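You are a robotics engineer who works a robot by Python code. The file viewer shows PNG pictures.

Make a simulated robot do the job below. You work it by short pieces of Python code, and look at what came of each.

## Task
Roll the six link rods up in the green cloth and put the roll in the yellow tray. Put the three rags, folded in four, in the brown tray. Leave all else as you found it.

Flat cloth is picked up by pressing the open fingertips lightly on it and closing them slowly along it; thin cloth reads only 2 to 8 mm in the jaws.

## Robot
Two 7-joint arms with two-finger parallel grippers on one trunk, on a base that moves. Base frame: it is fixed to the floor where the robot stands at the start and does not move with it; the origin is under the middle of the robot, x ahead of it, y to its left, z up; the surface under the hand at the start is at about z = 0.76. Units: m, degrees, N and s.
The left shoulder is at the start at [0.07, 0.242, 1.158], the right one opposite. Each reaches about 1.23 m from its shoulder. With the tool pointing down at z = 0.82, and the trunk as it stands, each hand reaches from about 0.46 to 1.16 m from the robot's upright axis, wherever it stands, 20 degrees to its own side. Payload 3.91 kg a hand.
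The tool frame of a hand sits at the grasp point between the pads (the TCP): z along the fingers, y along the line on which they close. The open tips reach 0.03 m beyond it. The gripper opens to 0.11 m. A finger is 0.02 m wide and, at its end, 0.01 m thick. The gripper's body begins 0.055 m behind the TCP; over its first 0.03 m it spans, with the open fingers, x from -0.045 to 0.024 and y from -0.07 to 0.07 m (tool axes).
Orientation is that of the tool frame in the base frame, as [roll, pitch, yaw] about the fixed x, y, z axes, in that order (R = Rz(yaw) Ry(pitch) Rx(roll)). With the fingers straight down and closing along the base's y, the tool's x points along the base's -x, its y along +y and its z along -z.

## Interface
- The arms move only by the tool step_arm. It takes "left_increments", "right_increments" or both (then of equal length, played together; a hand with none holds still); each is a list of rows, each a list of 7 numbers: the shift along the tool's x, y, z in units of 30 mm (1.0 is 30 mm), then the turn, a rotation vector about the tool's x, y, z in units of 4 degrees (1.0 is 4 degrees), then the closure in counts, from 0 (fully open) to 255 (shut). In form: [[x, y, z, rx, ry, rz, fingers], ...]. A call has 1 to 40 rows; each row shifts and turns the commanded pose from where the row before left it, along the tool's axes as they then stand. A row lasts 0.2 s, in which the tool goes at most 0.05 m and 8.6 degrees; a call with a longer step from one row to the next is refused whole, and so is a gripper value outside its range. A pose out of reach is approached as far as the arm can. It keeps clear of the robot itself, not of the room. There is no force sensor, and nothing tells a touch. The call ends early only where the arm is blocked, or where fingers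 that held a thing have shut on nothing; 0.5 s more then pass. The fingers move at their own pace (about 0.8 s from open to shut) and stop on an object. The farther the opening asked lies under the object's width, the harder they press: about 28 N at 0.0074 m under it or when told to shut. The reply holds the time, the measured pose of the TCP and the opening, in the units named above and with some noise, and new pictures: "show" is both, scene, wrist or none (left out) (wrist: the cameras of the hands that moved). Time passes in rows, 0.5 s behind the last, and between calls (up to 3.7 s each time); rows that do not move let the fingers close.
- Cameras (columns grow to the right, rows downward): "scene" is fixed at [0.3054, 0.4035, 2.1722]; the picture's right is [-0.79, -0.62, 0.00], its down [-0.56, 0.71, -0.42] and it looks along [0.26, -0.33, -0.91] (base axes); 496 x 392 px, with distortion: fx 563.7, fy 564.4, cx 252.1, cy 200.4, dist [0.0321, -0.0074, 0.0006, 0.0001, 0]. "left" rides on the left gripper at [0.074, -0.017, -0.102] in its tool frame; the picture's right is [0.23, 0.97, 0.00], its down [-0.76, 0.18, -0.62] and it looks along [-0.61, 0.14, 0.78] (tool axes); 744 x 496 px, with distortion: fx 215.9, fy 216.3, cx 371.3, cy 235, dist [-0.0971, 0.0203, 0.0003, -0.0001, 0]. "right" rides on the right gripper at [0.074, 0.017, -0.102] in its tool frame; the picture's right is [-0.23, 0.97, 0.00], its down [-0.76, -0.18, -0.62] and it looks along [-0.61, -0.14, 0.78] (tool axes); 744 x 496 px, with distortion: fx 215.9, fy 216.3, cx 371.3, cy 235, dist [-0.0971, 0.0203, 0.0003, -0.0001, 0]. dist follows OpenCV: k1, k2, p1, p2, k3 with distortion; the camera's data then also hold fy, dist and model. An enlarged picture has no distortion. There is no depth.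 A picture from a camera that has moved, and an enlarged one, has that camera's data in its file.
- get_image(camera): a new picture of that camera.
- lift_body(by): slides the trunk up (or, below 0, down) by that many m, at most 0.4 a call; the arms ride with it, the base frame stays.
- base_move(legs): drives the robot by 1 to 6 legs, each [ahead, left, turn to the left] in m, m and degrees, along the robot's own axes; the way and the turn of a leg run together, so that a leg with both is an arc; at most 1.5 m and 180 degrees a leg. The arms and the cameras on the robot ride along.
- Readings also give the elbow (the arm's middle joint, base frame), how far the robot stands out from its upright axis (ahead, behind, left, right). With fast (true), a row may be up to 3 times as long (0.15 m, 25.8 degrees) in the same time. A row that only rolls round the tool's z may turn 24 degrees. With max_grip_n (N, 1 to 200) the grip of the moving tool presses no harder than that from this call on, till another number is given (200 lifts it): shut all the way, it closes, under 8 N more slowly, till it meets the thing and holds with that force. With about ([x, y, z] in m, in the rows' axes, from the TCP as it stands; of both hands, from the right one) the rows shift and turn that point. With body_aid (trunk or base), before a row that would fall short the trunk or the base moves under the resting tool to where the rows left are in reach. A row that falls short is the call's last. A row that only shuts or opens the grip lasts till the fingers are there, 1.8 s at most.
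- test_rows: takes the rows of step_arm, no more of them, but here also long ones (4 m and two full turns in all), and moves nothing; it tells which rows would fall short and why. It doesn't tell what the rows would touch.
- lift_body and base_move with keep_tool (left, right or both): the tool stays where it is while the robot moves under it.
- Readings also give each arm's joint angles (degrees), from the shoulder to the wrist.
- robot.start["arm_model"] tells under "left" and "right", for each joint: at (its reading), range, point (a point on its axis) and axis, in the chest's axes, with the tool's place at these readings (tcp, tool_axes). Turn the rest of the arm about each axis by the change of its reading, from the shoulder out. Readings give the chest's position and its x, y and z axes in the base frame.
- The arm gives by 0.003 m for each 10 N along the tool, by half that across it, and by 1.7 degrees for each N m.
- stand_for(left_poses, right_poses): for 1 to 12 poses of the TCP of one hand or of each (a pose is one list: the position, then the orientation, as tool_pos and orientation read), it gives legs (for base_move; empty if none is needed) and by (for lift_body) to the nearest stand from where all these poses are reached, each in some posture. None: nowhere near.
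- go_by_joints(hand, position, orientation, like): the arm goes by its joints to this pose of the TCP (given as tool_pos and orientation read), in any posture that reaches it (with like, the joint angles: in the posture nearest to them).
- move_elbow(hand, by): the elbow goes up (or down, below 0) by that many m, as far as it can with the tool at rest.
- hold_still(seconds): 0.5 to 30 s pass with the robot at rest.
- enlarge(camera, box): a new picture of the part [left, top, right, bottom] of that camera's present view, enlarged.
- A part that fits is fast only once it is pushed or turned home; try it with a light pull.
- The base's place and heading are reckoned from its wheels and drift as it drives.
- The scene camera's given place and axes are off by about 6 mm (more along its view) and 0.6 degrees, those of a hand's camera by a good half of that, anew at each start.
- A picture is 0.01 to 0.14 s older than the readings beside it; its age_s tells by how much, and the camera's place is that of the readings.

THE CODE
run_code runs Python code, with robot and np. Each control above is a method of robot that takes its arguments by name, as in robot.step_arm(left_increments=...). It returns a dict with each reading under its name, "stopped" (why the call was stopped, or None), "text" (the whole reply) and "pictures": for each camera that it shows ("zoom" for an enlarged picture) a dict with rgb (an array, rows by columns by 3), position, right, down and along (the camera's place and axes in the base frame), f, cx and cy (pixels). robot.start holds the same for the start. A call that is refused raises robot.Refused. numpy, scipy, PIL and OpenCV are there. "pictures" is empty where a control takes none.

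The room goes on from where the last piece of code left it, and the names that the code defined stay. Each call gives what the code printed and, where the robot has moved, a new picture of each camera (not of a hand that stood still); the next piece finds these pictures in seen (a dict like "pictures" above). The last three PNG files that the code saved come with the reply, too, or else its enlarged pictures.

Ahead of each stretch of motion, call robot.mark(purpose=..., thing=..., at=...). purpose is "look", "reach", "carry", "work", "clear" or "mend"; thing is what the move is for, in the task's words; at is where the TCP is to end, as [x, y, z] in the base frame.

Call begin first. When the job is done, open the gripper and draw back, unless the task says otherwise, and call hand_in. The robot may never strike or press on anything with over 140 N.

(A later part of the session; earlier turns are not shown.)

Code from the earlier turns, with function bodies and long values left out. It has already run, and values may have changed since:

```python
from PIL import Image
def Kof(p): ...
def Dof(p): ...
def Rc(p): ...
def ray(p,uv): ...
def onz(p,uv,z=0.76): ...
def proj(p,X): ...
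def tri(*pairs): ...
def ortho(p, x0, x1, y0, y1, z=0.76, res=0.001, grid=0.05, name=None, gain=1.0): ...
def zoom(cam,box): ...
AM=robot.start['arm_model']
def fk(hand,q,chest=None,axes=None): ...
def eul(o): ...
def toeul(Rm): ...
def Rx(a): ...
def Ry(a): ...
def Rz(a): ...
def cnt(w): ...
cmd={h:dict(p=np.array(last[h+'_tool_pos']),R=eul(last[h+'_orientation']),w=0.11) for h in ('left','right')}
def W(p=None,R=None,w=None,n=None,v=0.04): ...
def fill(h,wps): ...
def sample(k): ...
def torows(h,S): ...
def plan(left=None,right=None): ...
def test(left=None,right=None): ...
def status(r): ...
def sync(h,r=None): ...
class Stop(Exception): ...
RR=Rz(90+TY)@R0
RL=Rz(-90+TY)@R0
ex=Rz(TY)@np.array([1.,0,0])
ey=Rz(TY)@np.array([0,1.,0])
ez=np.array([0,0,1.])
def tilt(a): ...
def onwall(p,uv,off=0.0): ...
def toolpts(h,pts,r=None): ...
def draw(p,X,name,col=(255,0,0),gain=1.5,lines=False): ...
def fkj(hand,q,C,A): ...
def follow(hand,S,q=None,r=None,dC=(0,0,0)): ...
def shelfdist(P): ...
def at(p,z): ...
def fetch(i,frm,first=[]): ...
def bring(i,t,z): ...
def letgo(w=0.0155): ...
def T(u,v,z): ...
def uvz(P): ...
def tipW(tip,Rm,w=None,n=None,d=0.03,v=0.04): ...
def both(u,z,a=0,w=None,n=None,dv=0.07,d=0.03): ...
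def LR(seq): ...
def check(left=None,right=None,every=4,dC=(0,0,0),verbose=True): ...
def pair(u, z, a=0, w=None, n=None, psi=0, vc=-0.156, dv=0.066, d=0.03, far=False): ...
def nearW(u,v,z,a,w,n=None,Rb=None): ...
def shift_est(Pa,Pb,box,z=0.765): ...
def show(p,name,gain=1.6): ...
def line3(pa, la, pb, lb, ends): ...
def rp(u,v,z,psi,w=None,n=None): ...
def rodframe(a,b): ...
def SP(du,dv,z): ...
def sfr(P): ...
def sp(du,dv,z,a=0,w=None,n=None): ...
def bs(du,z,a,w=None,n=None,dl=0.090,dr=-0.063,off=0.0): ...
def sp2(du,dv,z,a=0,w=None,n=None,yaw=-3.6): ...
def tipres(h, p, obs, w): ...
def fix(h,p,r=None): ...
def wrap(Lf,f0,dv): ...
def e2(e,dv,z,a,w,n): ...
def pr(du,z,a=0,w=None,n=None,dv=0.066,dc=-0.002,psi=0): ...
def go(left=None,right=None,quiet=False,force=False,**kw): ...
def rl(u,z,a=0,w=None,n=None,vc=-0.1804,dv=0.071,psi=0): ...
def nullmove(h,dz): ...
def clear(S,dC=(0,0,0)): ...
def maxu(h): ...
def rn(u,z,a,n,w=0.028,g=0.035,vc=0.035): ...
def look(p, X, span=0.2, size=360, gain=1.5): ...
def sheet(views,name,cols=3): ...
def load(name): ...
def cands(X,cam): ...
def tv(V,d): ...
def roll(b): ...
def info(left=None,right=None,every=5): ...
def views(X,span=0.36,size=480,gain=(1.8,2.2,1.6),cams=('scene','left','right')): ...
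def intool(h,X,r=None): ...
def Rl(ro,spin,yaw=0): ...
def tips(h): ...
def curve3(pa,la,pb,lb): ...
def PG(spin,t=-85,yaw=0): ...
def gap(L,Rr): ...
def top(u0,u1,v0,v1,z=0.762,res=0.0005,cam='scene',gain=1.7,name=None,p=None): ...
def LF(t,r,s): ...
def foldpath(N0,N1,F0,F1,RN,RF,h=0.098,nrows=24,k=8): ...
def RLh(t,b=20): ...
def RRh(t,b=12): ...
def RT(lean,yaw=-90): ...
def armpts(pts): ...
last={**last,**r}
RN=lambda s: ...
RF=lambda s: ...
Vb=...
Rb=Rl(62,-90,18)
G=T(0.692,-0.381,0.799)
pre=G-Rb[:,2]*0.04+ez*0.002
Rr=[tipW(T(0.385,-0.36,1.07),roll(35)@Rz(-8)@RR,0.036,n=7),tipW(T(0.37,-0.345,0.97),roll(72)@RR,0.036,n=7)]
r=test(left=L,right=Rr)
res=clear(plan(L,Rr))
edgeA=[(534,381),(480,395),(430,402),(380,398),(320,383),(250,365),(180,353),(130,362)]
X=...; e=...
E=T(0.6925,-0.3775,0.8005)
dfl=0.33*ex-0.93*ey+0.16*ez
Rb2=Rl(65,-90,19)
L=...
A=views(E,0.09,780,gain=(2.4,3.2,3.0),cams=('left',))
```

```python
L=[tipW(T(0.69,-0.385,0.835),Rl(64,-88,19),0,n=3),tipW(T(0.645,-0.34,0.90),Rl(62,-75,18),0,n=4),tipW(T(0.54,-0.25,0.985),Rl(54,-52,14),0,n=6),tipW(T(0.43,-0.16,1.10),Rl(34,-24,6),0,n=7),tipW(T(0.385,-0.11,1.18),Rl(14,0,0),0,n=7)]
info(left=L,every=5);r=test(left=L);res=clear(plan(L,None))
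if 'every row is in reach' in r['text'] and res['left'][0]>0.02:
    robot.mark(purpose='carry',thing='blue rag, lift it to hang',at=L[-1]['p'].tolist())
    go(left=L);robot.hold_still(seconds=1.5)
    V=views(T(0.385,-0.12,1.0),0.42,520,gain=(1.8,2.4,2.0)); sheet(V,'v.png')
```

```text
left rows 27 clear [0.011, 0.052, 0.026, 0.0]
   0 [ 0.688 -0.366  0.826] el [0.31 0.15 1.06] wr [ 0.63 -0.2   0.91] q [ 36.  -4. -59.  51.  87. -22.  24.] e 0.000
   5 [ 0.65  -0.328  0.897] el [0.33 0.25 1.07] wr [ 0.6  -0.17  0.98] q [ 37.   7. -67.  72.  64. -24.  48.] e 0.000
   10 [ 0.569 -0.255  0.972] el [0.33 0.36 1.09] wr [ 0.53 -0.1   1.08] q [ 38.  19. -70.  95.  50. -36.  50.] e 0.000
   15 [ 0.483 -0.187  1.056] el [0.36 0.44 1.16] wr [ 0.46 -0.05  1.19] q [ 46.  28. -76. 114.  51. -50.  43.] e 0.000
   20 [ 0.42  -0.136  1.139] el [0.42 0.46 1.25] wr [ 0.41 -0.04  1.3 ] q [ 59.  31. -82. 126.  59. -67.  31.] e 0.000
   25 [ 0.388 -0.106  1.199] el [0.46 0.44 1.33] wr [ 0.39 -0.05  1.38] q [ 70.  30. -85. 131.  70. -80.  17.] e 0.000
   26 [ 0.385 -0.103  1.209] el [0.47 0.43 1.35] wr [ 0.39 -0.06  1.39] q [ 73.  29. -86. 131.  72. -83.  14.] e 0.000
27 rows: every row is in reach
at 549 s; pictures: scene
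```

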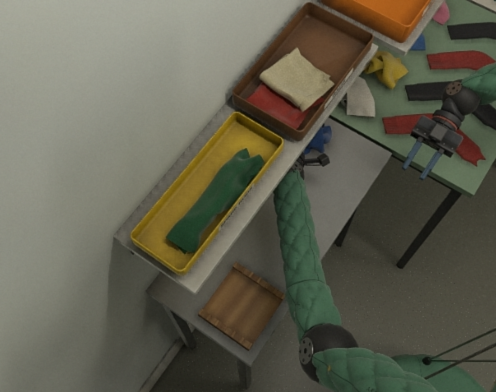

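```python
L=[tipW(T(0.69,-0.385,0.835),Rl(64,-88,19),0,n=3),tipW(T(0.635,-0.335,0.895),Rl(64,-75,20),0,n=4),tipW(T(0.515,-0.245,0.96),Rl(58,-52,18),0,n=6),tipW(T(0.42,-0.16,1.085),Rl(36,-24,8),0,n=7),tipW(T(0.385,-0.11,1.18),Rl(14,0,0),0,n=7)]
r=test(left=L);res=clear(plan(L,None));print(res)
if 'every row is in reach' in r['text'] and res['left'][0]>0.02:
    robot.mark(purpose='carry',thing='blue rag, lift it to hang',at=L[-1]['p'].tolist())
    go(left=L);robot.hold_still(seconds=1.5)
    V=views(T(0.385,-0.12,1.0),0.42,520,gain=(1.8,2.4,2.0)); sheet(V,'v.png')
```

```text
27 rows: every row is in reach
{'left': (np.float64(0.05034182905977413), np.float64(0.052439633336042624), np.float64(0.02664981467912675), np.float64(0.00014289620010824846), np.float64(0.11798435260159477))}
clearance (shelf,wall,table,ik) {'left': [0.05, 0.052, 0.027, 0.0]}
left [0.3897, -0.0815, 1.2104] err mm [-0.4 -0.4  1.3] deg 0.3 w 0.0019 elbow [0.442, 0.459, 1.322] q [70.0, 27.6, -82.6, 131.6, 71.6, -86.4, 14.8]
right [0.3889, -0.3509, 0.9791] err mm [-1.4  1.4 -0.2] deg 0.3 w 0.0364 elbow [0.098, -0.759, 1.379] q [51.6, 76.0, -99.5, 108.1, 163.3, -47.5, -128.3]
t 555.3 stopped None chest [-0.0859, -0.0052, 1.486]
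at 557 s; pictures: scene, left, v.png
```

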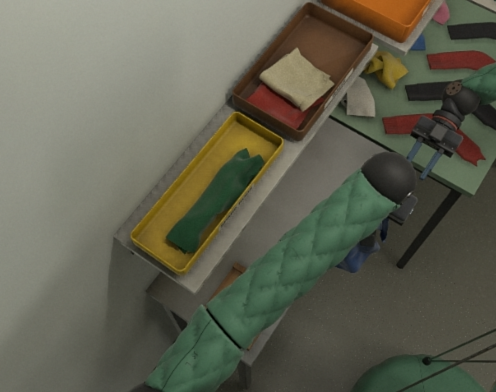

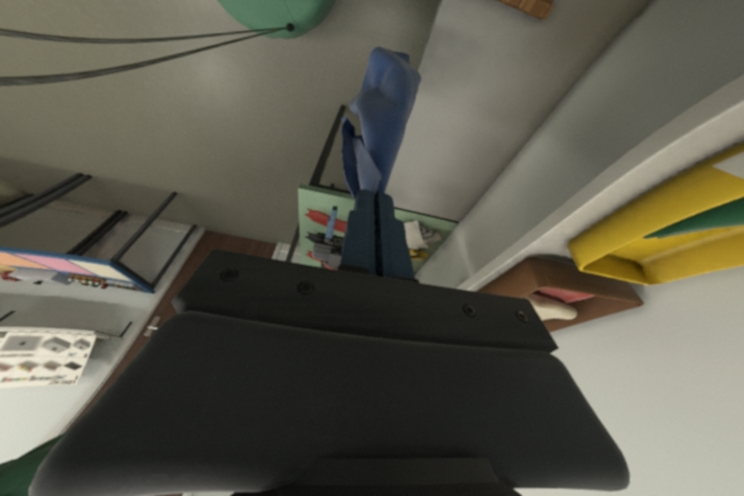

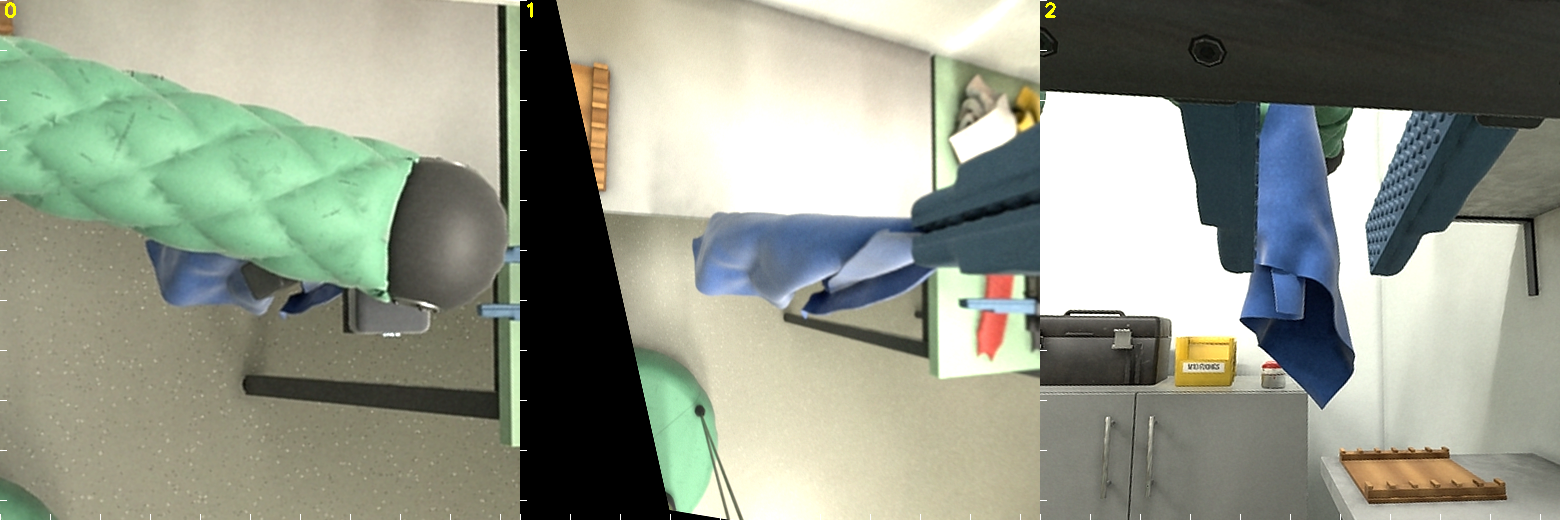

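```python
X,e=tv(V,{0:(283,316),1:(288,315),2:(212,262)});print(uvz(X).round(3),e,np.linalg.norm(X-tips('left')))
A=views(T(0.37,-0.125,1.0),0.16,520,gain=(2.4,2.8,2.2));B=views(tips('left')-ez*0.03,0.12,520,gain=(2.4,2.8,2.2));sheet(A+B,'v.png')
```

```text
[ 0.342 -0.145  0.994] [2.9, 3.2, 4.6] 0.1946609605983197
at 560 s; pictures: v.png
```

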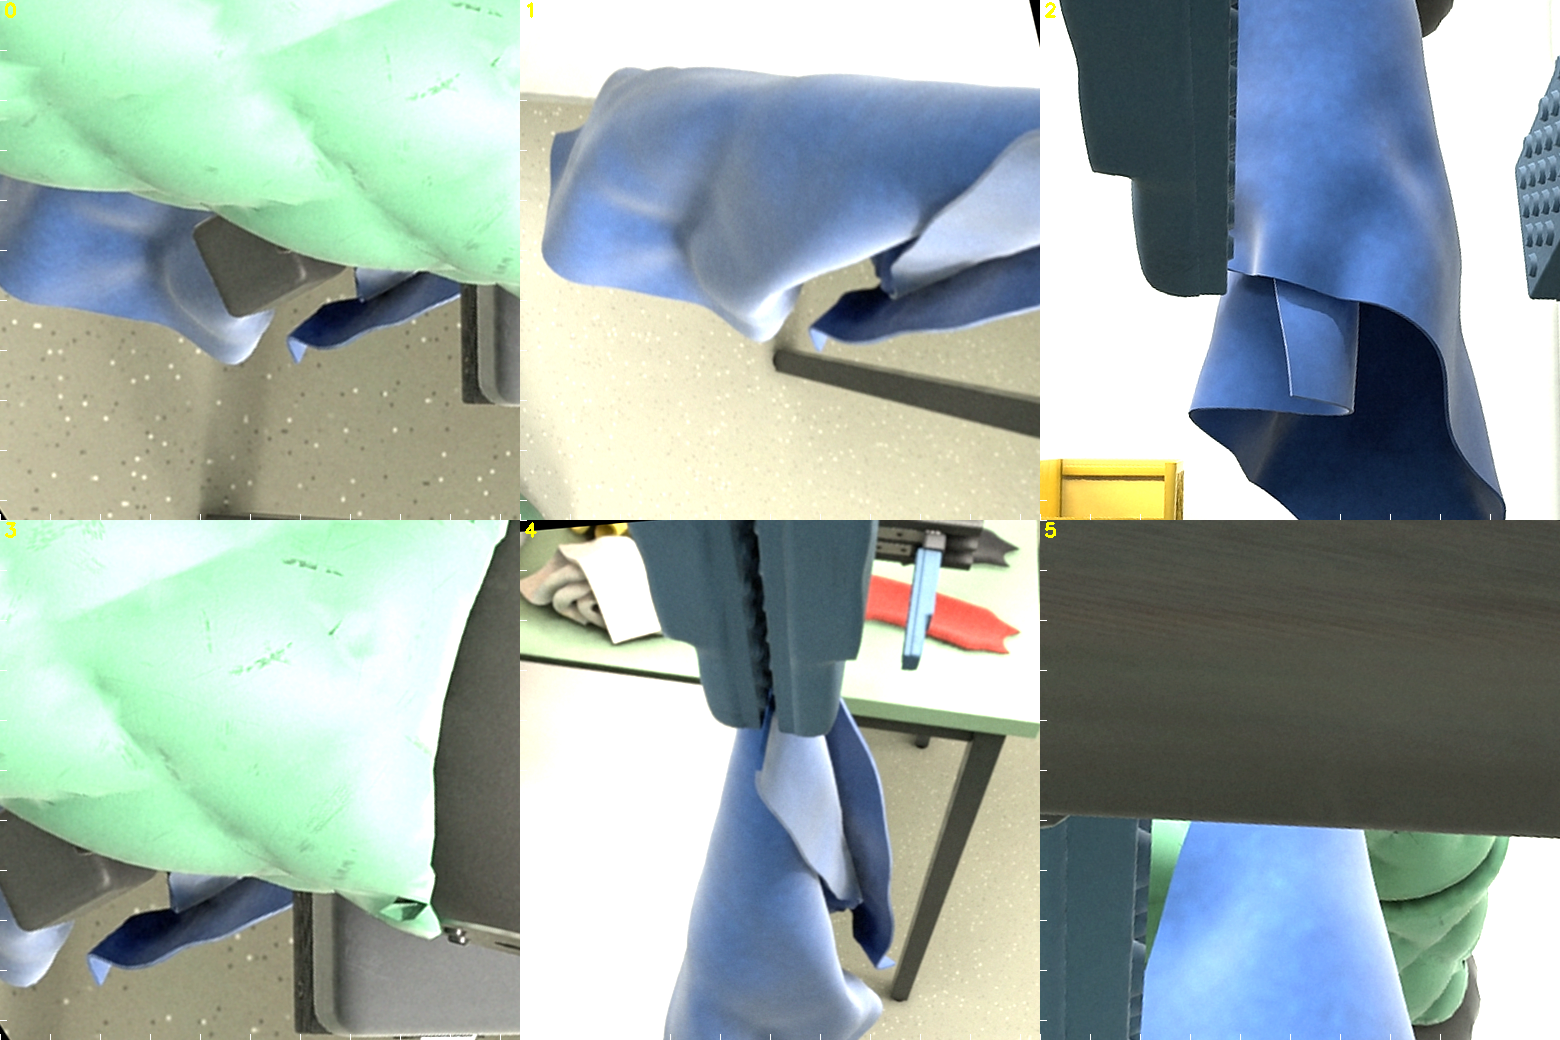

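```python
Cc,e=tv(A,{0:(298,362),1:(299,351)});print(uvz(Cc).round(4),e,proj(A[2],Cc[None]),uvz(tips('left')).round(4))
for X,e in curve3(A[2],[(190,270),(215,274),(235,278),(270,294),(320,302)],A[0],[(298,362),(288,342),(300,325),(330,302),(357,298),(400,280)]): print(uvz(X).round(4),e)
for X,e in curve3(A[2],[(190,270),(215,274),(235,278),(270,294),(320,302)],A[1],[(299,351),(288,329),(305,310),(325,292),(360,288),(400,275)]): print(uvz(X).round(4),e)
X,e=tv(A,{0:(235,364),1:(243,341),2:(149,413)});print('middle lobe',uvz(X).round(4),e)
```

```text
[ 0.339  -0.1517  0.9693] [0.2, 0.2] [[154.7831 352.5589]] [ 0.3844 -0.1103  1.1813]
[ 0.3486 -0.1396  0.9946] 0.0
[ 0.3557 -0.1498  0.992 ] 0.0
[ 0.3609 -0.1683  0.9883] 0.0
[ 0.3672 -0.1814  0.9822] 0.0023
[ 0.3736 -0.1839  0.9792] 0.0086
[ 0.3486 -0.1369  0.995 ] 0.0
[ 0.3558 -0.1458  0.9926] 0.0
[ 0.361  -0.1656  0.9887] 0.0
[ 0.3673 -0.1848  0.9818] 0.0021
[ 0.3735 -0.1875  0.979 ] 0.0084
middle lobe [ 0.3391 -0.1374  0.9526] [0.8, 2.7, 2.0]
at 560 s; pictures: none, as the robot has not moved
```

```python
Rg=Rz(2)@roll(80)@RR;zt=Rg[:,2]
Cp=T(0.425,-0.113,0.995)
L=[tipW(T(0.372,-0.11,1.18),Rl(3,-142,0),0,n=19)]
Rr=[tipW(Cp+ez*0.012-zt*0.095,Rg,0.032,n=19)]
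info(left=L,right=Rr,every=18);r=test(left=L,right=Rr)
if 'every row is in reach' in r['text']:
    robot.mark(purpose='reach',thing='blue rag, second corner',at=Rr[-1]['p'].tolist())
    go(left=L,right=Rr);robot.hold_still(seconds=2.0)
    A=views(T(0.40,-0.11,1.0),0.17,520,gain=(2.2,2.8,2.2));sheet(A,'v.png')
```

```text
left rows 19 clear [0.081, 0.246, 0.503, 0.0]
   0 [ 0.384 -0.103  1.209] el [0.47 0.43 1.32] wr [ 0.38 -0.06  1.39] q [ 69.  28. -82. 131.  70. -87.  21.] e 0.000
   18 [ 0.372 -0.108  1.21 ] el [0.43 0.36 1.2 ] wr [ 0.37 -0.1   1.4 ] q [  55.   19.  -69.  129.   66. -112.  153.] e 0.000
right rows 19 clear [0.069, 0.272, 0.184, 0.0]
   0 [ 0.373 -0.366  0.982] el [ 0.07 -0.77  1.37] wr [ 0.37 -0.55  1.04] q [  51.   75.  -99.  107.  163.  -48. -127.] e 0.000
   18 [ 0.429 -0.236  1.029] el [ 0.13 -0.73  1.31] wr [ 0.44 -0.42  1.06] q [  49.   65.  -90.  110.  163.  -44. -120.] e 0.000
19 rows: every row is in reach
clearance (shelf,wall,table,ik) {'left': [0.081, 0.246, 0.503, 0.0], 'right': [0.069, 0.272, 0.184, 0.0]}
left [0.3777, -0.0881, 1.2116] err mm [ 0.2 -0.6  1.6] deg 0.4 w 0.0019 elbow [0.4511, 0.404, 1.288] q [66.4, 21.4, -79.4, 129.6, 72.4, -102.2, 159.1]
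right [0.4402, -0.2108, 1.0277] err mm [-1.6  0.9 -1. ] deg 0.4 w 0.0333 elbow [0.113, -0.712, 1.257] q [28.3, 63.6, -64.7, 110.6, 148.7, -47.2, -108.4]
t 564.2 stopped None chest [-0.0853, -0.0046, 1.4875]
at 566 s; pictures: scene, right, left, v.png
```

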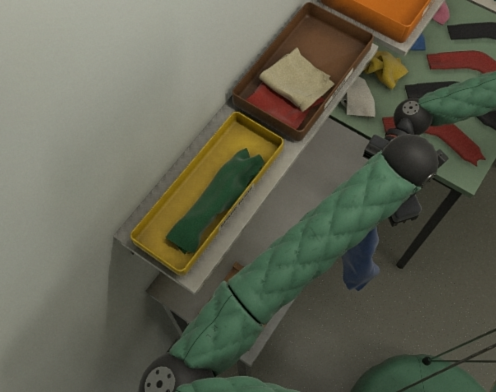

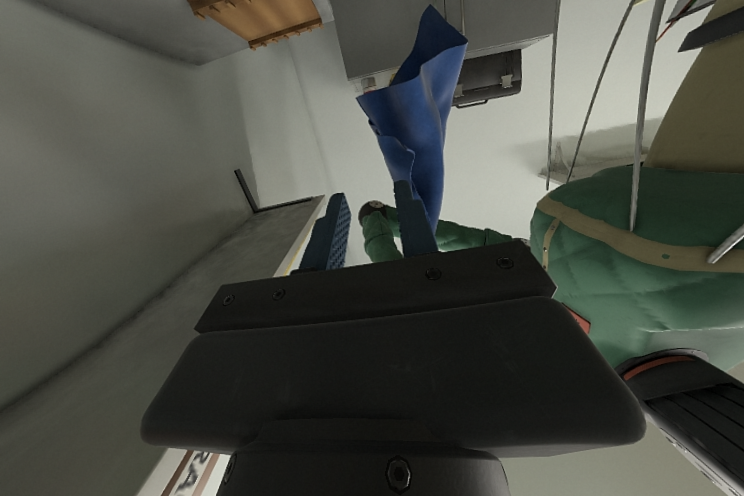

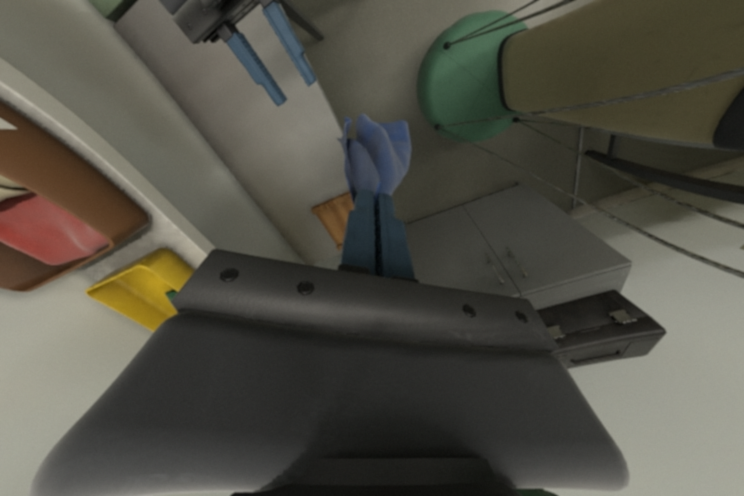

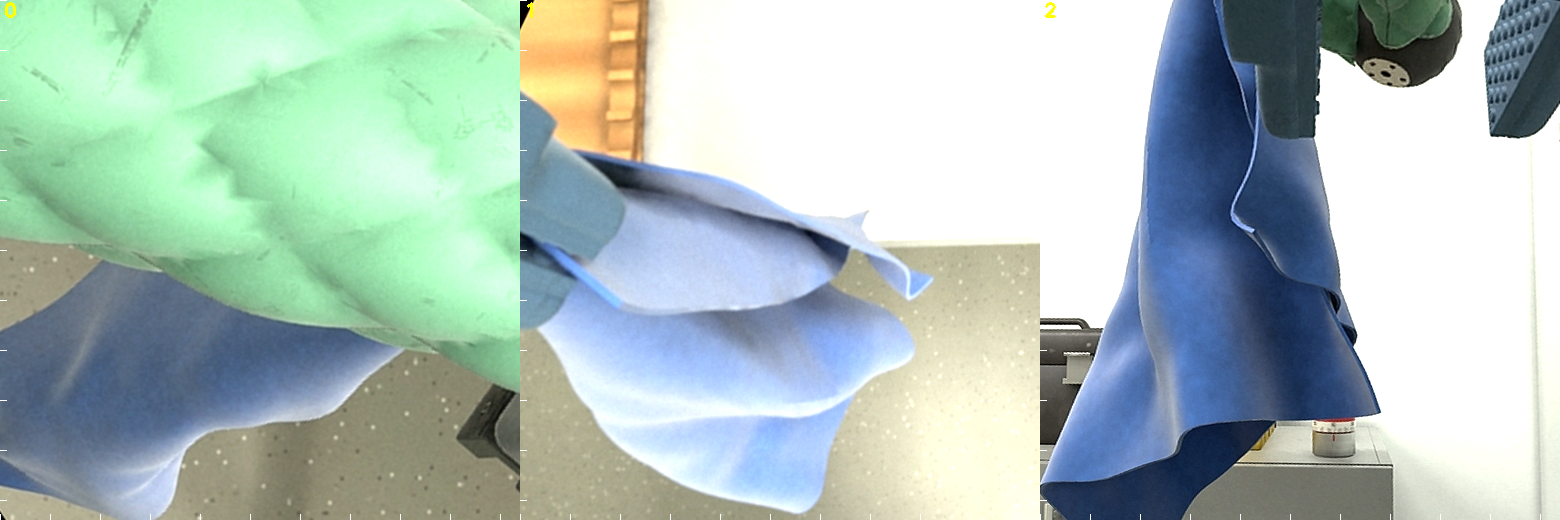

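```python
Cc,e=tv(A,{1:(413,277),2:(214,231)});print('corner',uvz(Cc).round(4),e,np.linalg.norm(Cc-tips('left')))
print('side edge')
for X,e in curve3(A[2],[(195,215),(203,180),(213,140),(208,80),(185,25)],A[1],[(413,277),(392,297),(388,268),(365,255),(335,245),(280,222),(200,198),(100,172)]): print(uvz(X).round(4),e)
X,e=tv(A,{1:(347,211),2:(316,338)});print('?',uvz(X).round(4),e)
X,e=tv(A,{1:(393,352),2:(340,412)});print('flare',uvz(X).round(4),e)
Rg=Rz(-14)@roll(80)@RR;zt=Rg[:,2]
Rr=[tipW(Cc+ez*0.011-zt*0.03,Rg,0.026,n=6)]
info(right=Rr,every=5);r=test(right=Rr)
```

```text
corner [ 0.3916 -0.1596  1.0028] [0.6, 0.6] 0.18648240563348656
side edge
[ 0.3851 -0.1532  1.008 ] 0.0001
[ 0.3878 -0.158   1.0166] 0.0
[ 0.3898 -0.1539  1.0285] 0.0
[ 0.3884 -0.154   1.0454] 0.0
[ 0.3823 -0.1565  1.0602] 0.0
? [ 0.4193 -0.1359  0.9751] [1.6, 1.6]
flare [ 0.3987 -0.1497  0.9531] [25.1, 25.1]
right rows 6 clear [0.095, 0.286, 0.192, 0.0]
   0 [ 0.421 -0.233  1.028] el [ 0.07 -0.72  1.25] wr [ 0.42 -0.42  1.06] q [  27.   64.  -64.  111.  150.  -44. -108.] e 0.000
   5 [ 0.377 -0.217  1.024] el [ 0.02 -0.73  1.26] wr [ 0.33 -0.4   1.06] q [  16.   67.  -60.  120.  156.  -27. -116.] e 0.000
6 rows: every row is in reach
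at 567 s; pictures: scene
```

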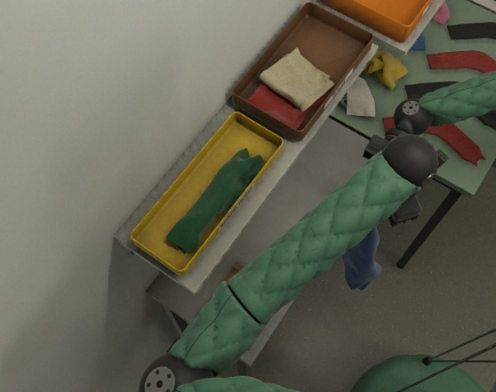

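```python
Rg=Rz(-18)@roll(80)@RR;zt=Rg[:,2]
Rr=[tipW(Cc+ez*0.011-zt*0.028-ex*0.001,Rg,0.028,n=6)]
robot.mark(purpose='reach',thing='blue rag, second corner',at=Rr[-1]['p'].tolist())
go(right=Rr)
B=views(Cc+ez*0.01,0.09,520,gain=(2.2,2.8,2.4));sheet(B,'v.png')
```

```text
clearance (shelf,wall,table,ik) {'right': [0.099, 0.287, 0.192, 0.0]}
left [0.3776, -0.0883, 1.2111] err mm [ 0.1 -0.8  1.1] deg 0.4 w 0.0019 elbow [0.451, 0.404, 1.287] q [66.4, 21.4, -79.4, 129.4, 72.5, -102.2, 159.0]
right [0.3837, -0.1919, 1.0225] err mm [-0.6  0.8 -1.4] deg 0.3 w 0.0274 elbow [0.015, -0.719, 1.233] q [4.3, 64.5, -47.8, 121.9, 148.4, -24.3, -110.9]
t 568.9 stopped None chest [-0.0865, -0.0046, 1.4873]
at 569 s; pictures: scene, right, v.png
```

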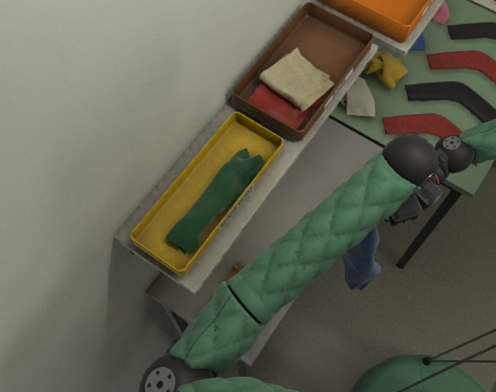

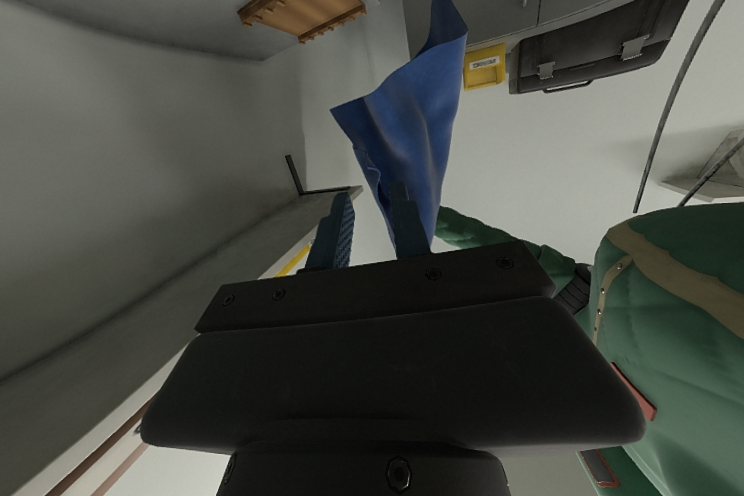

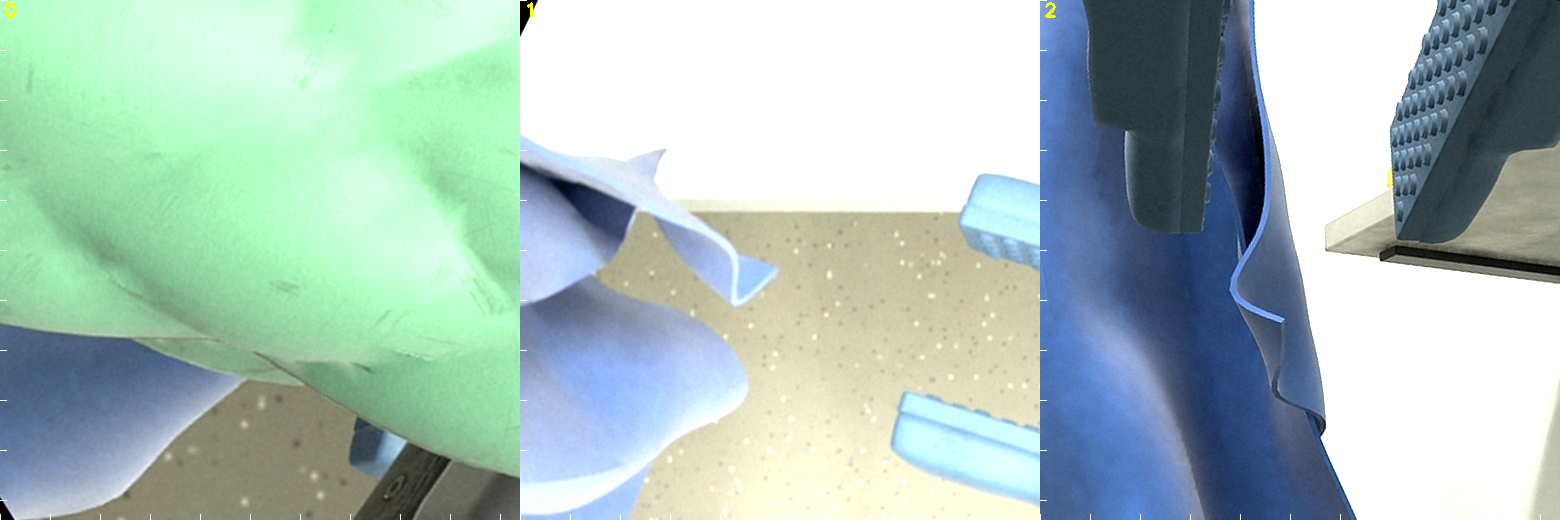

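```python
X,e=tv(B,{1:(257,270),2:(243,320)});ct=intool('right',X);print(uvz(X).round(4),e,ct.round(4))
sg=np.sign(Rg[:,1]@ex);p0=cmd['right']['p'].copy()
p1=p0+Rg@np.array([ct[0]-0.0095,ct[1]+sg*0.001,ct[2]-0.03+0.019]);print((p1-p0)@Rg)
go(right=[W(p1,Rg,0.024,n=4),W(p1,Rg,0.0,n=3),W(p1,Rg,0.0,n=2)],max_grip_n=25)
B=views(tips('right'),0.10,520,gain=(2.2,2.8,2.6));sheet(B,'v.png');print(np.linalg.norm(tips('left')-tips('right')))
```

```text
[ 0.3904 -0.158   1.0026] [1.2, 1.2] [ 0.0098 -0.0002  0.0605]
[ 0.0003 -0.0012  0.0495]
clearance (shelf,wall,table,ik) {'right': [0.136, 0.335, 9.0, 0.0]}
left [0.3773, -0.088, 1.2112] err mm [-0.2 -0.5  1.2] deg 0.3 w 0.0019 elbow [0.451, 0.404, 1.287] q [66.5, 21.4, -79.3, 129.5, 72.6, -102.3, 159.1]
right [0.3966, -0.145, 1.0135] err mm [-1.3  1.  -1.5] deg 0.3 w 0.0019 elbow [0.04, -0.695, 1.196] q [8.9, 59.7, -52.0, 121.2, 138.8, -21.1, -102.2]
t 576.8 stopped None chest [-0.0865, -0.0042, 1.4862]
0.177124731805088
at 577 s; pictures: scene, right, v.png
```

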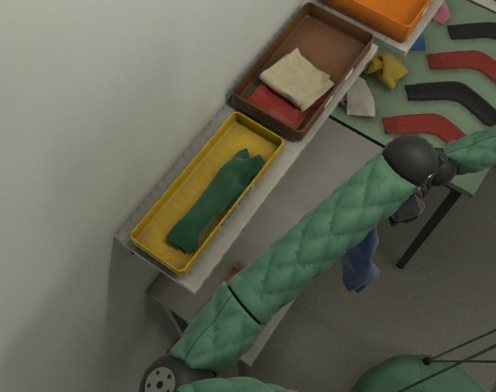

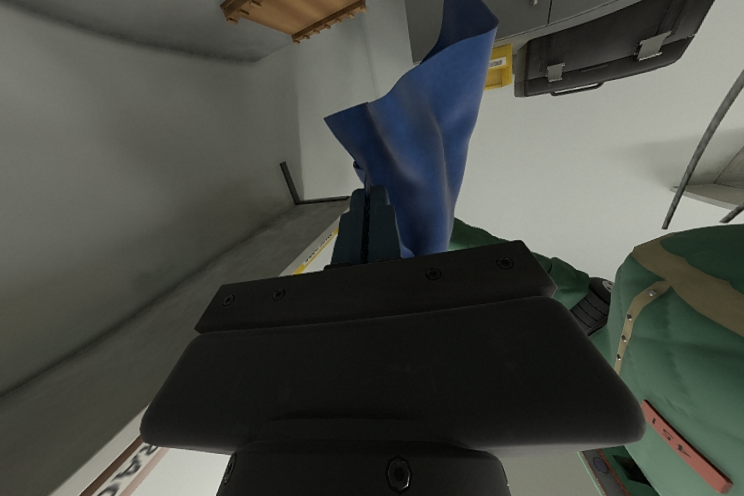

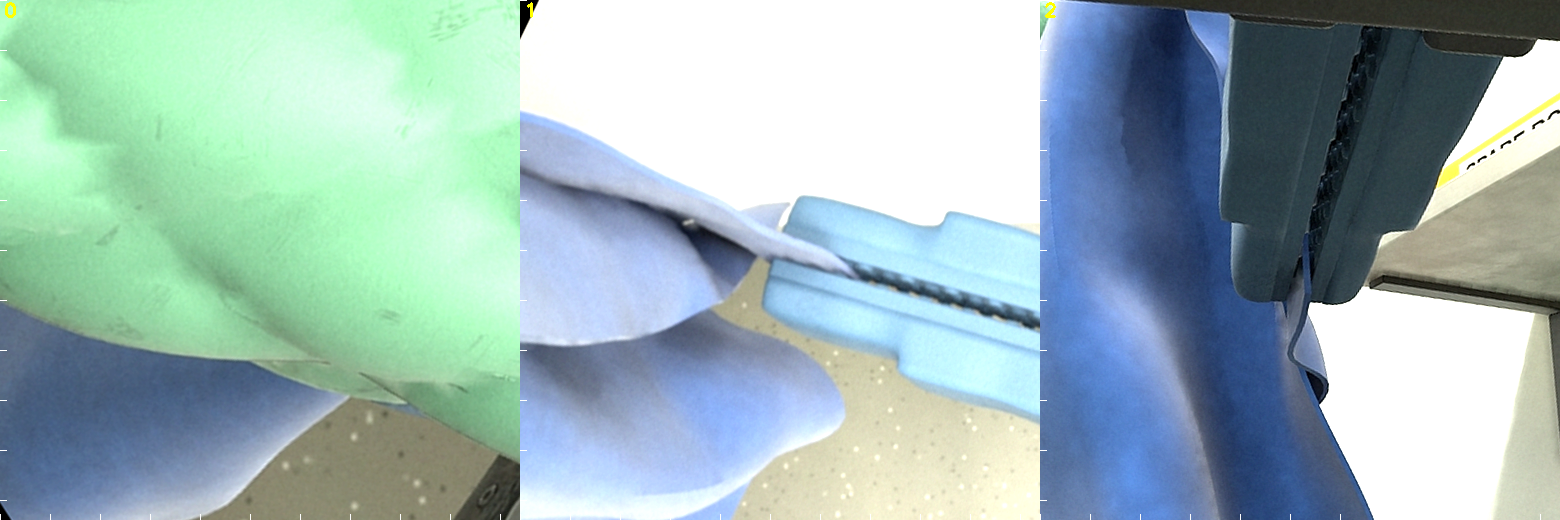

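```python
vL,vR=-0.085,-0.28
La=[tipW(T(0.38,-0.09,1.07),Rl(12,-70),0,n=10),tipW(T(0.39,vL,0.93),Rl(20,0),0,n=10)]
Ra=[tipW(T(0.39,-0.225,0.955),Rz(-8)@roll(52)@RR,0,n=10),tipW(T(0.39,vR,0.922),roll(22)@RR,0,n=10)]
print(gap(La,Ra));r=test(left=La,right=Ra);info(left=La,right=Ra,every=10)
if 'every row is in reach' in r['text'] and max(gap(La,Ra))<0.197:
    robot.mark(purpose='work',thing='blue rag, spread between the hands',at=La[-1]['p'].tolist())
    go(left=La,right=Ra)
    V=views(T(0.39,-0.182,0.85),0.34,520,gain=(1.8,2.4,2.2)); sheet(V,'v.png')
```

```text
[0.174, 0.174, 0.174, 0.174, 0.175, 0.175, 0.176, 0.177, 0.177, 0.178, 0.178, 0.179, 0.18, 0.181, 0.183, 0.185, 0.187, 0.19, 0.192, 0.195]
20 rows: every row is in reach
left rows 20 clear [0.073, 0.243, 0.242, 0.0]
   0 [ 0.373 -0.105  1.2  ] el [0.47 0.39 1.29] wr [ 0.37 -0.09  1.39] q [  66.   23.  -81.  129.   71. -100.  150.] e 0.000
   10 [ 0.381 -0.082  1.087] el [0.44 0.46 1.29] wr [ 0.38 -0.04  1.27] q [ 66.  31. -94. 128.  61. -77.  75.] e 0.000
   19 [ 0.39  -0.075  0.958] el [0.45 0.46 1.3 ] wr [ 0.39 -0.01  1.14] q [  68.   31. -111.  120.   52.  -54.   12.] e 0.000
right rows 20 clear [0.115, 0.316, 0.229, 0.0]
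   0 [ 0.389 -0.178  1.01 ] el [ 0.02 -0.71  1.21] wr [ 0.33 -0.35  1.05] q [ 13.  61. -55. 120. 137. -21. -99.] e 0.000
   10 [ 0.387 -0.254  0.97 ] el [ 0.08 -0.75  1.31] wr [ 0.37 -0.4   1.1 ] q [ 38.  69. -80. 120.  99. -30. -61.] e 0.000
   19 [ 0.39  -0.291  0.95 ] el [ 0.12 -0.74  1.31] wr [ 0.39 -0.36  1.13] q [ 46.  66. -85. 122.  70. -53. -40.] e 0.000
clearance (shelf,wall,table,ik) {'left': [0.073, 0.243, 0.242, 0.0], 'right': [0.115, 0.316, 0.229, 0.0]}
left [0.3927, -0.0519, 0.9592] err mm [-0.9  1.   1. ] deg 0.4 w 0.0019 elbow [0.418, 0.489, 1.298] q [68.4, 30.9, -110.6, 120.8, 51.5, -54.9, 13.9]
right [0.4047, -0.2683, 0.9496] err mm [-0.9  0.7 -0.2] deg 0.4 w 0.0019 elbow [0.148, -0.727, 1.319] q [45.6, 67.1, -84.7, 122.9, 68.6, -52.4, -38.7]
t 581.3 stopped None chest [-0.0853, -0.0032, 1.4866]
at 582 s; pictures: scene, right, left, v.png
```

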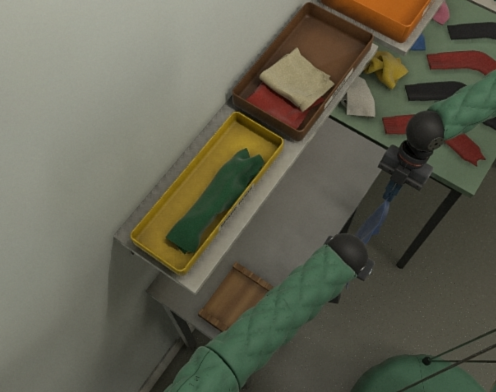

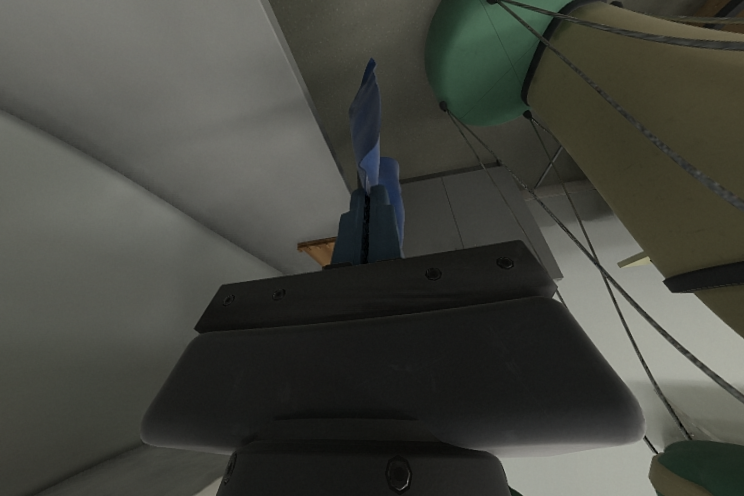

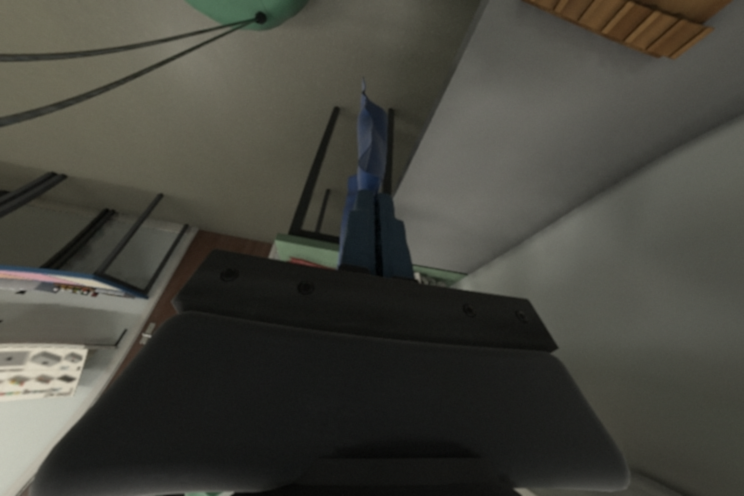

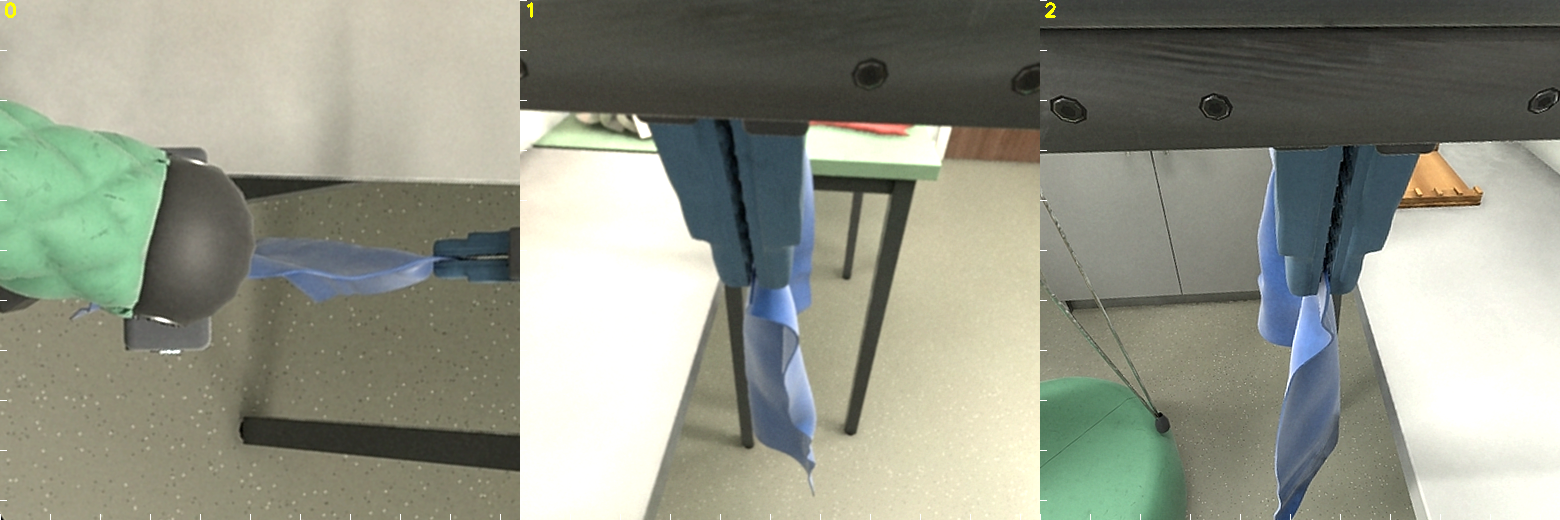

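```python
print(RL.round(2),RR.round(2),ex,ey)
print(uvz(tips('left')),uvz(tips('right')),last['left_elbow'],last['right_elbow'])
V=views(T(0.39,-0.18,0.83),span=0.42,size=560);sheet(V,'v.png')
p=robot.get_image(camera='scene')['pictures']['scene'];Image.fromarray(p['rgb']).resize((992,784)).save('s.png')
```

```text
[[-0.06  1.    0.  ]
 [ 1.    0.06  0.  ]
 [ 0.    0.   -1.  ]] [[ 0.06 -1.    0.  ]
 [-1.   -0.06  0.  ]
 [ 0.    0.   -1.  ]] [0.9984 0.0558 0.    ] [-0.0558  0.9984  0.    ]
[ 0.3891 -0.0839  0.931 ] [ 0.3892 -0.2794  0.9217] [0.418, 0.489, 1.298] [0.148, -0.727, 1.319]
at 583 s; pictures: v.png, s.png
```

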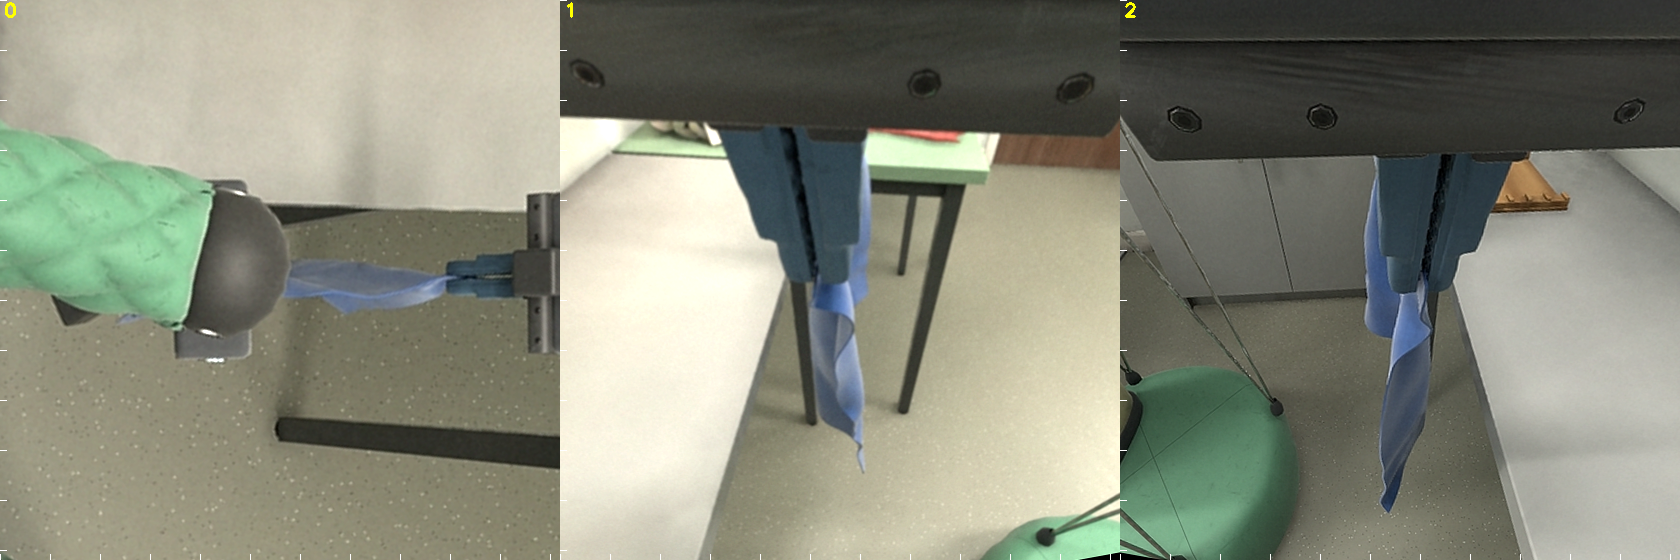

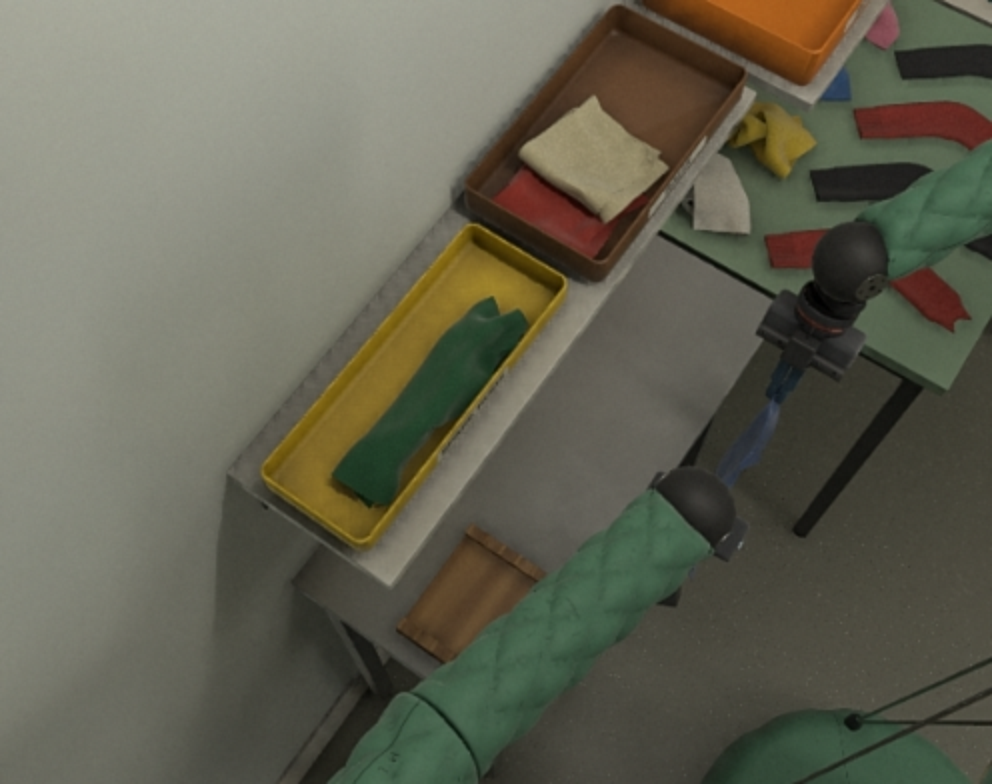

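```python
L=[tipW(T(0.455,-0.082,0.84),Rl(28,0),0,n=5),tipW(T(0.54,-0.080,0.795),Rl(32,0),0,n=5),tipW(T(0.655,-0.080,0.776),Rl(32,0),0,n=6)]
Rr=[tipW(T(0.455,-0.282,0.835),roll(25)@RR,0,n=5),tipW(T(0.54,-0.284,0.795),roll(28)@RR,0,n=5),tipW(T(0.655,-0.284,0.776),roll(28)@RR,0,n=6)]
info(L,Rr,every=5)
q0={h:list(last[h+'_joint angles']) for h in ('left','right')}
for dz in (-0.08,-0.13,-0.18):
    qq={h:nullmove(h,dz) for h in q0}
    for h in q0: last[h+'_joint angles']=qq[h][0].tolist()
    print(dz,{h:np.round(v[:4],3).tolist() for h,v in clear(plan(L,Rr)).items()},{h:uvz(qq[h][1][3]).round(2) for h in qq})
    for h in q0: last[h+'_joint angles']=q0[h]
print(last['stands out'],last['robot x, y, heading'])
```

```text
left rows 16 clear [-0.036, 0.051, 0.075, 0.0]
   0 [ 0.401 -0.073  0.936] el [0.44 0.46 1.29] wr [ 0.4  -0.    1.11] q [  67.   31. -111.  117.   52.  -50.   11.] e 0.000
   5 [ 0.47  -0.067  0.855] el [0.43 0.46 1.26] wr [0.47 0.02 1.02] q [  64.   31. -112.  103.   57.  -34.   -2.] e 0.000
   10 [ 0.558 -0.064  0.816] el [0.45 0.43 1.27] wr [0.56 0.04 0.98] q [  66.   27. -115.   90.   78.  -25.  -22.] e 0.000
   15 [ 0.655 -0.064  0.801] el [0.45 0.39 1.25] wr [0.66 0.04 0.96] q [  63.   23. -109.   75.   98.  -29.  -45.] e 0.000
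right rows 16 clear [0.032, 0.051, 0.08, 0.0]
   0 [ 0.401 -0.292  0.928] el [ 0.12 -0.73  1.3 ] wr [ 0.4  -0.36  1.1 ] q [ 45.  65. -85. 119.  71. -51. -42.] e 0.000
   5 [ 0.47  -0.295  0.852] el [ 0.16 -0.69  1.26] wr [ 0.47 -0.38  1.02] q [ 44.  58. -85. 104.  79. -47. -53.] e 0.000
   10 [ 0.558 -0.299  0.817] el [ 0.21 -0.65  1.23] wr [ 0.56 -0.39  0.98] q [ 45.  50. -83.  89.  88. -48. -65.] e 0.000
   15 [ 0.655 -0.298  0.802] el [ 0.26 -0.6   1.2 ] wr [ 0.65 -0.39  0.97] q [ 48.  42. -81.  74.  94. -52. -74.] e 0.000
-0.08 {'left': [0.002, 0.051, 0.075, 0.0], 'right': [0.067, 0.051, 0.08, 0.0]} {'left': array([0.39, 0.48, 1.22]), 'right': array([ 0.05, -0.72,  1.24])}
-0.13 {'left': [0.027, 0.051, 0.075, 0.0], 'right': [0.079, 0.051, 0.08, 0.0]} {'left': array([0.35, 0.49, 1.17]), 'right': array([ 0.01, -0.69,  1.18])}
-0.18 {'left': [0.053, 0.051, 0.075, 0.0], 'right': [0.086, 0.051, 0.08, 0.0]} {'left': array([0.3 , 0.48, 1.12]), 'right': array([-0.02, -0.66,  1.14])}
[0.61, 0.27, 0.58, 0.81] [-0.0928, 0.0003, -0.2]
at 583 s; pictures: none, as the robot has not moved
```

```python
R2=Rr+[tipW(T(0.655,-0.284,0.768),roll(28)@RR,0.03,n=2),tipW(T(0.632,-0.30,0.808),roll(28)@tilt(-12)@Rz(10)@RR,0.03),tipW(T(0.50,-0.21,0.845),roll(12)@tilt(-38)@Rz(75)@RR,0.04),tipW(T(0.40,-0.10,0.81),tilt(-68)@Rz(145)@RR,0.052),tipW(T(0.403,-0.07,0.753),PG(-180,-86),0.052)]
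for dz in (0,-0.08,-0.13):
    if dz: last['right_joint angles']=nullmove('right',dz)[0].tolist()
    print(dz);info(None,R2,every=8)
    last['right_joint angles']=q0['right']
print(AM['right']['range'])
```

```text
0
right rows 54 clear [0.032, 0.051, 0.072, 0.0]
   0 [ 0.401 -0.292  0.928] el [ 0.12 -0.73  1.3 ] wr [ 0.4  -0.36  1.1 ] q [ 45.  65. -85. 119.  71. -51. -42.] e 0.000
   8 [ 0.522 -0.297  0.827] el [ 0.19 -0.67  1.24] wr [ 0.52 -0.38  1.  ] q [ 45.  53. -84.  95.  85. -47. -61.] e 0.000
   16 [ 0.655 -0.298  0.798] el [ 0.27 -0.59  1.2 ] wr [ 0.65 -0.39  0.97] q [ 48.  41. -81.  73.  94. -52. -74.] e 0.000
   24 [ 0.578 -0.294  0.852] el [ 0.2  -0.67  1.25] wr [ 0.52 -0.35  1.02] q [ 47.  53. -85.  99.  55. -39. -68.] e 0.000
   32 [ 0.482 -0.215  0.868] el [ 0.17 -0.66  1.21] wr [ 0.36 -0.25  1.01] q [ 41.  52. -91. 115.   3. -52. -71.] e 0.000
   40 [ 0.401 -0.144  0.85 ] el [ 0.21 -0.6   1.16] wr [ 0.25 -0.14  0.96] q [  41.   42. -105.  117.  -24.  -78.  -97.] e 0.000
   48 [ 0.372 -0.09   0.807] el [ 0.26 -0.51  1.12] wr [ 0.19 -0.09  0.86] q [  43.   31. -120.  106.  -42.  -93. -126.] e 0.000
   53 [ 0.373 -0.07   0.755] el [ 0.27 -0.44  1.09] wr [ 0.18 -0.07  0.77] q [  42.   22. -127.   93.  -50. -101. -142.] e 0.000
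-0.08
right rows 54 clear [0.06, 0.051, 0.072, 0.0]
   0 [ 0.401 -0.292  0.928] el [ 0.06 -0.71  1.22] wr [ 0.4  -0.36  1.1 ] q [ 20.  61. -54. 119.  67. -63. -47.] e 0.000
   8 [ 0.522 -0.297  0.827] el [ 0.12 -0.64  1.15] wr [ 0.52 -0.38  1.  ] q [ 25.  48. -55.  95.  75. -61. -64.] e 0.000
   16 [ 0.655 -0.298  0.798] el [ 0.21 -0.56  1.12] wr [ 0.65 -0.39  0.97] q [ 34.  37. -55.  73.  79. -65. -75.] e 0.000
   24 [ 0.578 -0.294  0.852] el [ 0.13 -0.64  1.16] wr [ 0.52 -0.35  1.02] q [ 28.  49. -58.  99.  53. -51. -79.] e 0.000
   32 [ 0.482 -0.215  0.868] el [ 0.09 -0.65  1.14] wr [ 0.36 -0.25  1.01] q [ 22.  50. -67. 115.   6. -53. -88.] e 0.000
   40 [ 0.401 -0.144  0.85 ] el [ 0.1 -0.6  1.1] wr [ 0.25 -0.14  0.96] q [  22.   43.  -83.  117.  -28.  -71. -111.] e 0.000
   48 [ 0.372 -0.09   0.807] el [ 0.13 -0.54  1.06] wr [ 0.19 -0.09  0.86] q [  25.   36.  -97.  106.  -53.  -80. -137.] e 0.000
   53 [ 0.373 -0.07   0.755] el [ 0.15 -0.49  1.04] wr [ 0.18 -0.07  0.77] q [  26.   29. -103.   93.  -66.  -86. -151.] e 0.000
-0.13
right rows 54 clear [0.061, 0.051, 0.072, 0.0]
   0 [ 0.401 -0.292  0.928] el [ 0.02 -0.68  1.17] wr [ 0.4  -0.36  1.1 ] q [ 10.  56. -41. 119.  64. -71. -51.] e 0.000
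   8 [ 0.522 -0.297  0.827] el [ 0.09 -0.61  1.1 ] wr [ 0.52 -0.38  1.  ] q [ 17.  44. -42.  95.  69. -68. -67.] e 0.000
   16 [ 0.655 -0.298  0.798] el [ 0.19 -0.53  1.09] wr [ 0.65 -0.39  0.97] q [ 29.  33. -44.  73.  71. -70. -77.] e 0.000
   24 [ 0.578 -0.294  0.852] el [ 0.1  -0.62  1.12] wr [ 0.52 -0.35  1.02] q [ 20.  45. -46.  99.  50. -56. -85.] e 0.000
   32 [ 0.482 -0.215  0.868] el [ 0.06 -0.63  1.11] wr [ 0.36 -0.25  1.01] q [ 14.  47. -57. 115.   7. -53. -95.] e 0.000
   40 [ 0.401 -0.144  0.85 ] el [ 0.05 -0.59  1.08] wr [ 0.25 -0.14  0.96] q [  14.   42.  -73.  117.  -30.  -68. -117.] e 0.000
   48 [ 0.372 -0.09   0.807] el [ 0.08 -0.54  1.05] wr [ 0.19 -0.09  0.86] q [  17.   36.  -87.  106.  -57.  -75. -141.] e 0.000
   53 [ 0.373 -0.07   0.755] el [ 0.1  -0.49  1.02] wr [ 0.18 -0.07  0.77] q [  19.   30.  -93.   93.  -71.  -80. -154.] e 0.000
[[-66.0, 170.0], [-23.0, 147.0], [-147.0, 147.0], [2.0, 144.0], [-164.0, 164.0], [-115.0, 115.0], [-172.0, 172.0]]
at 583 s; pictures: none, as the robot has not moved
```

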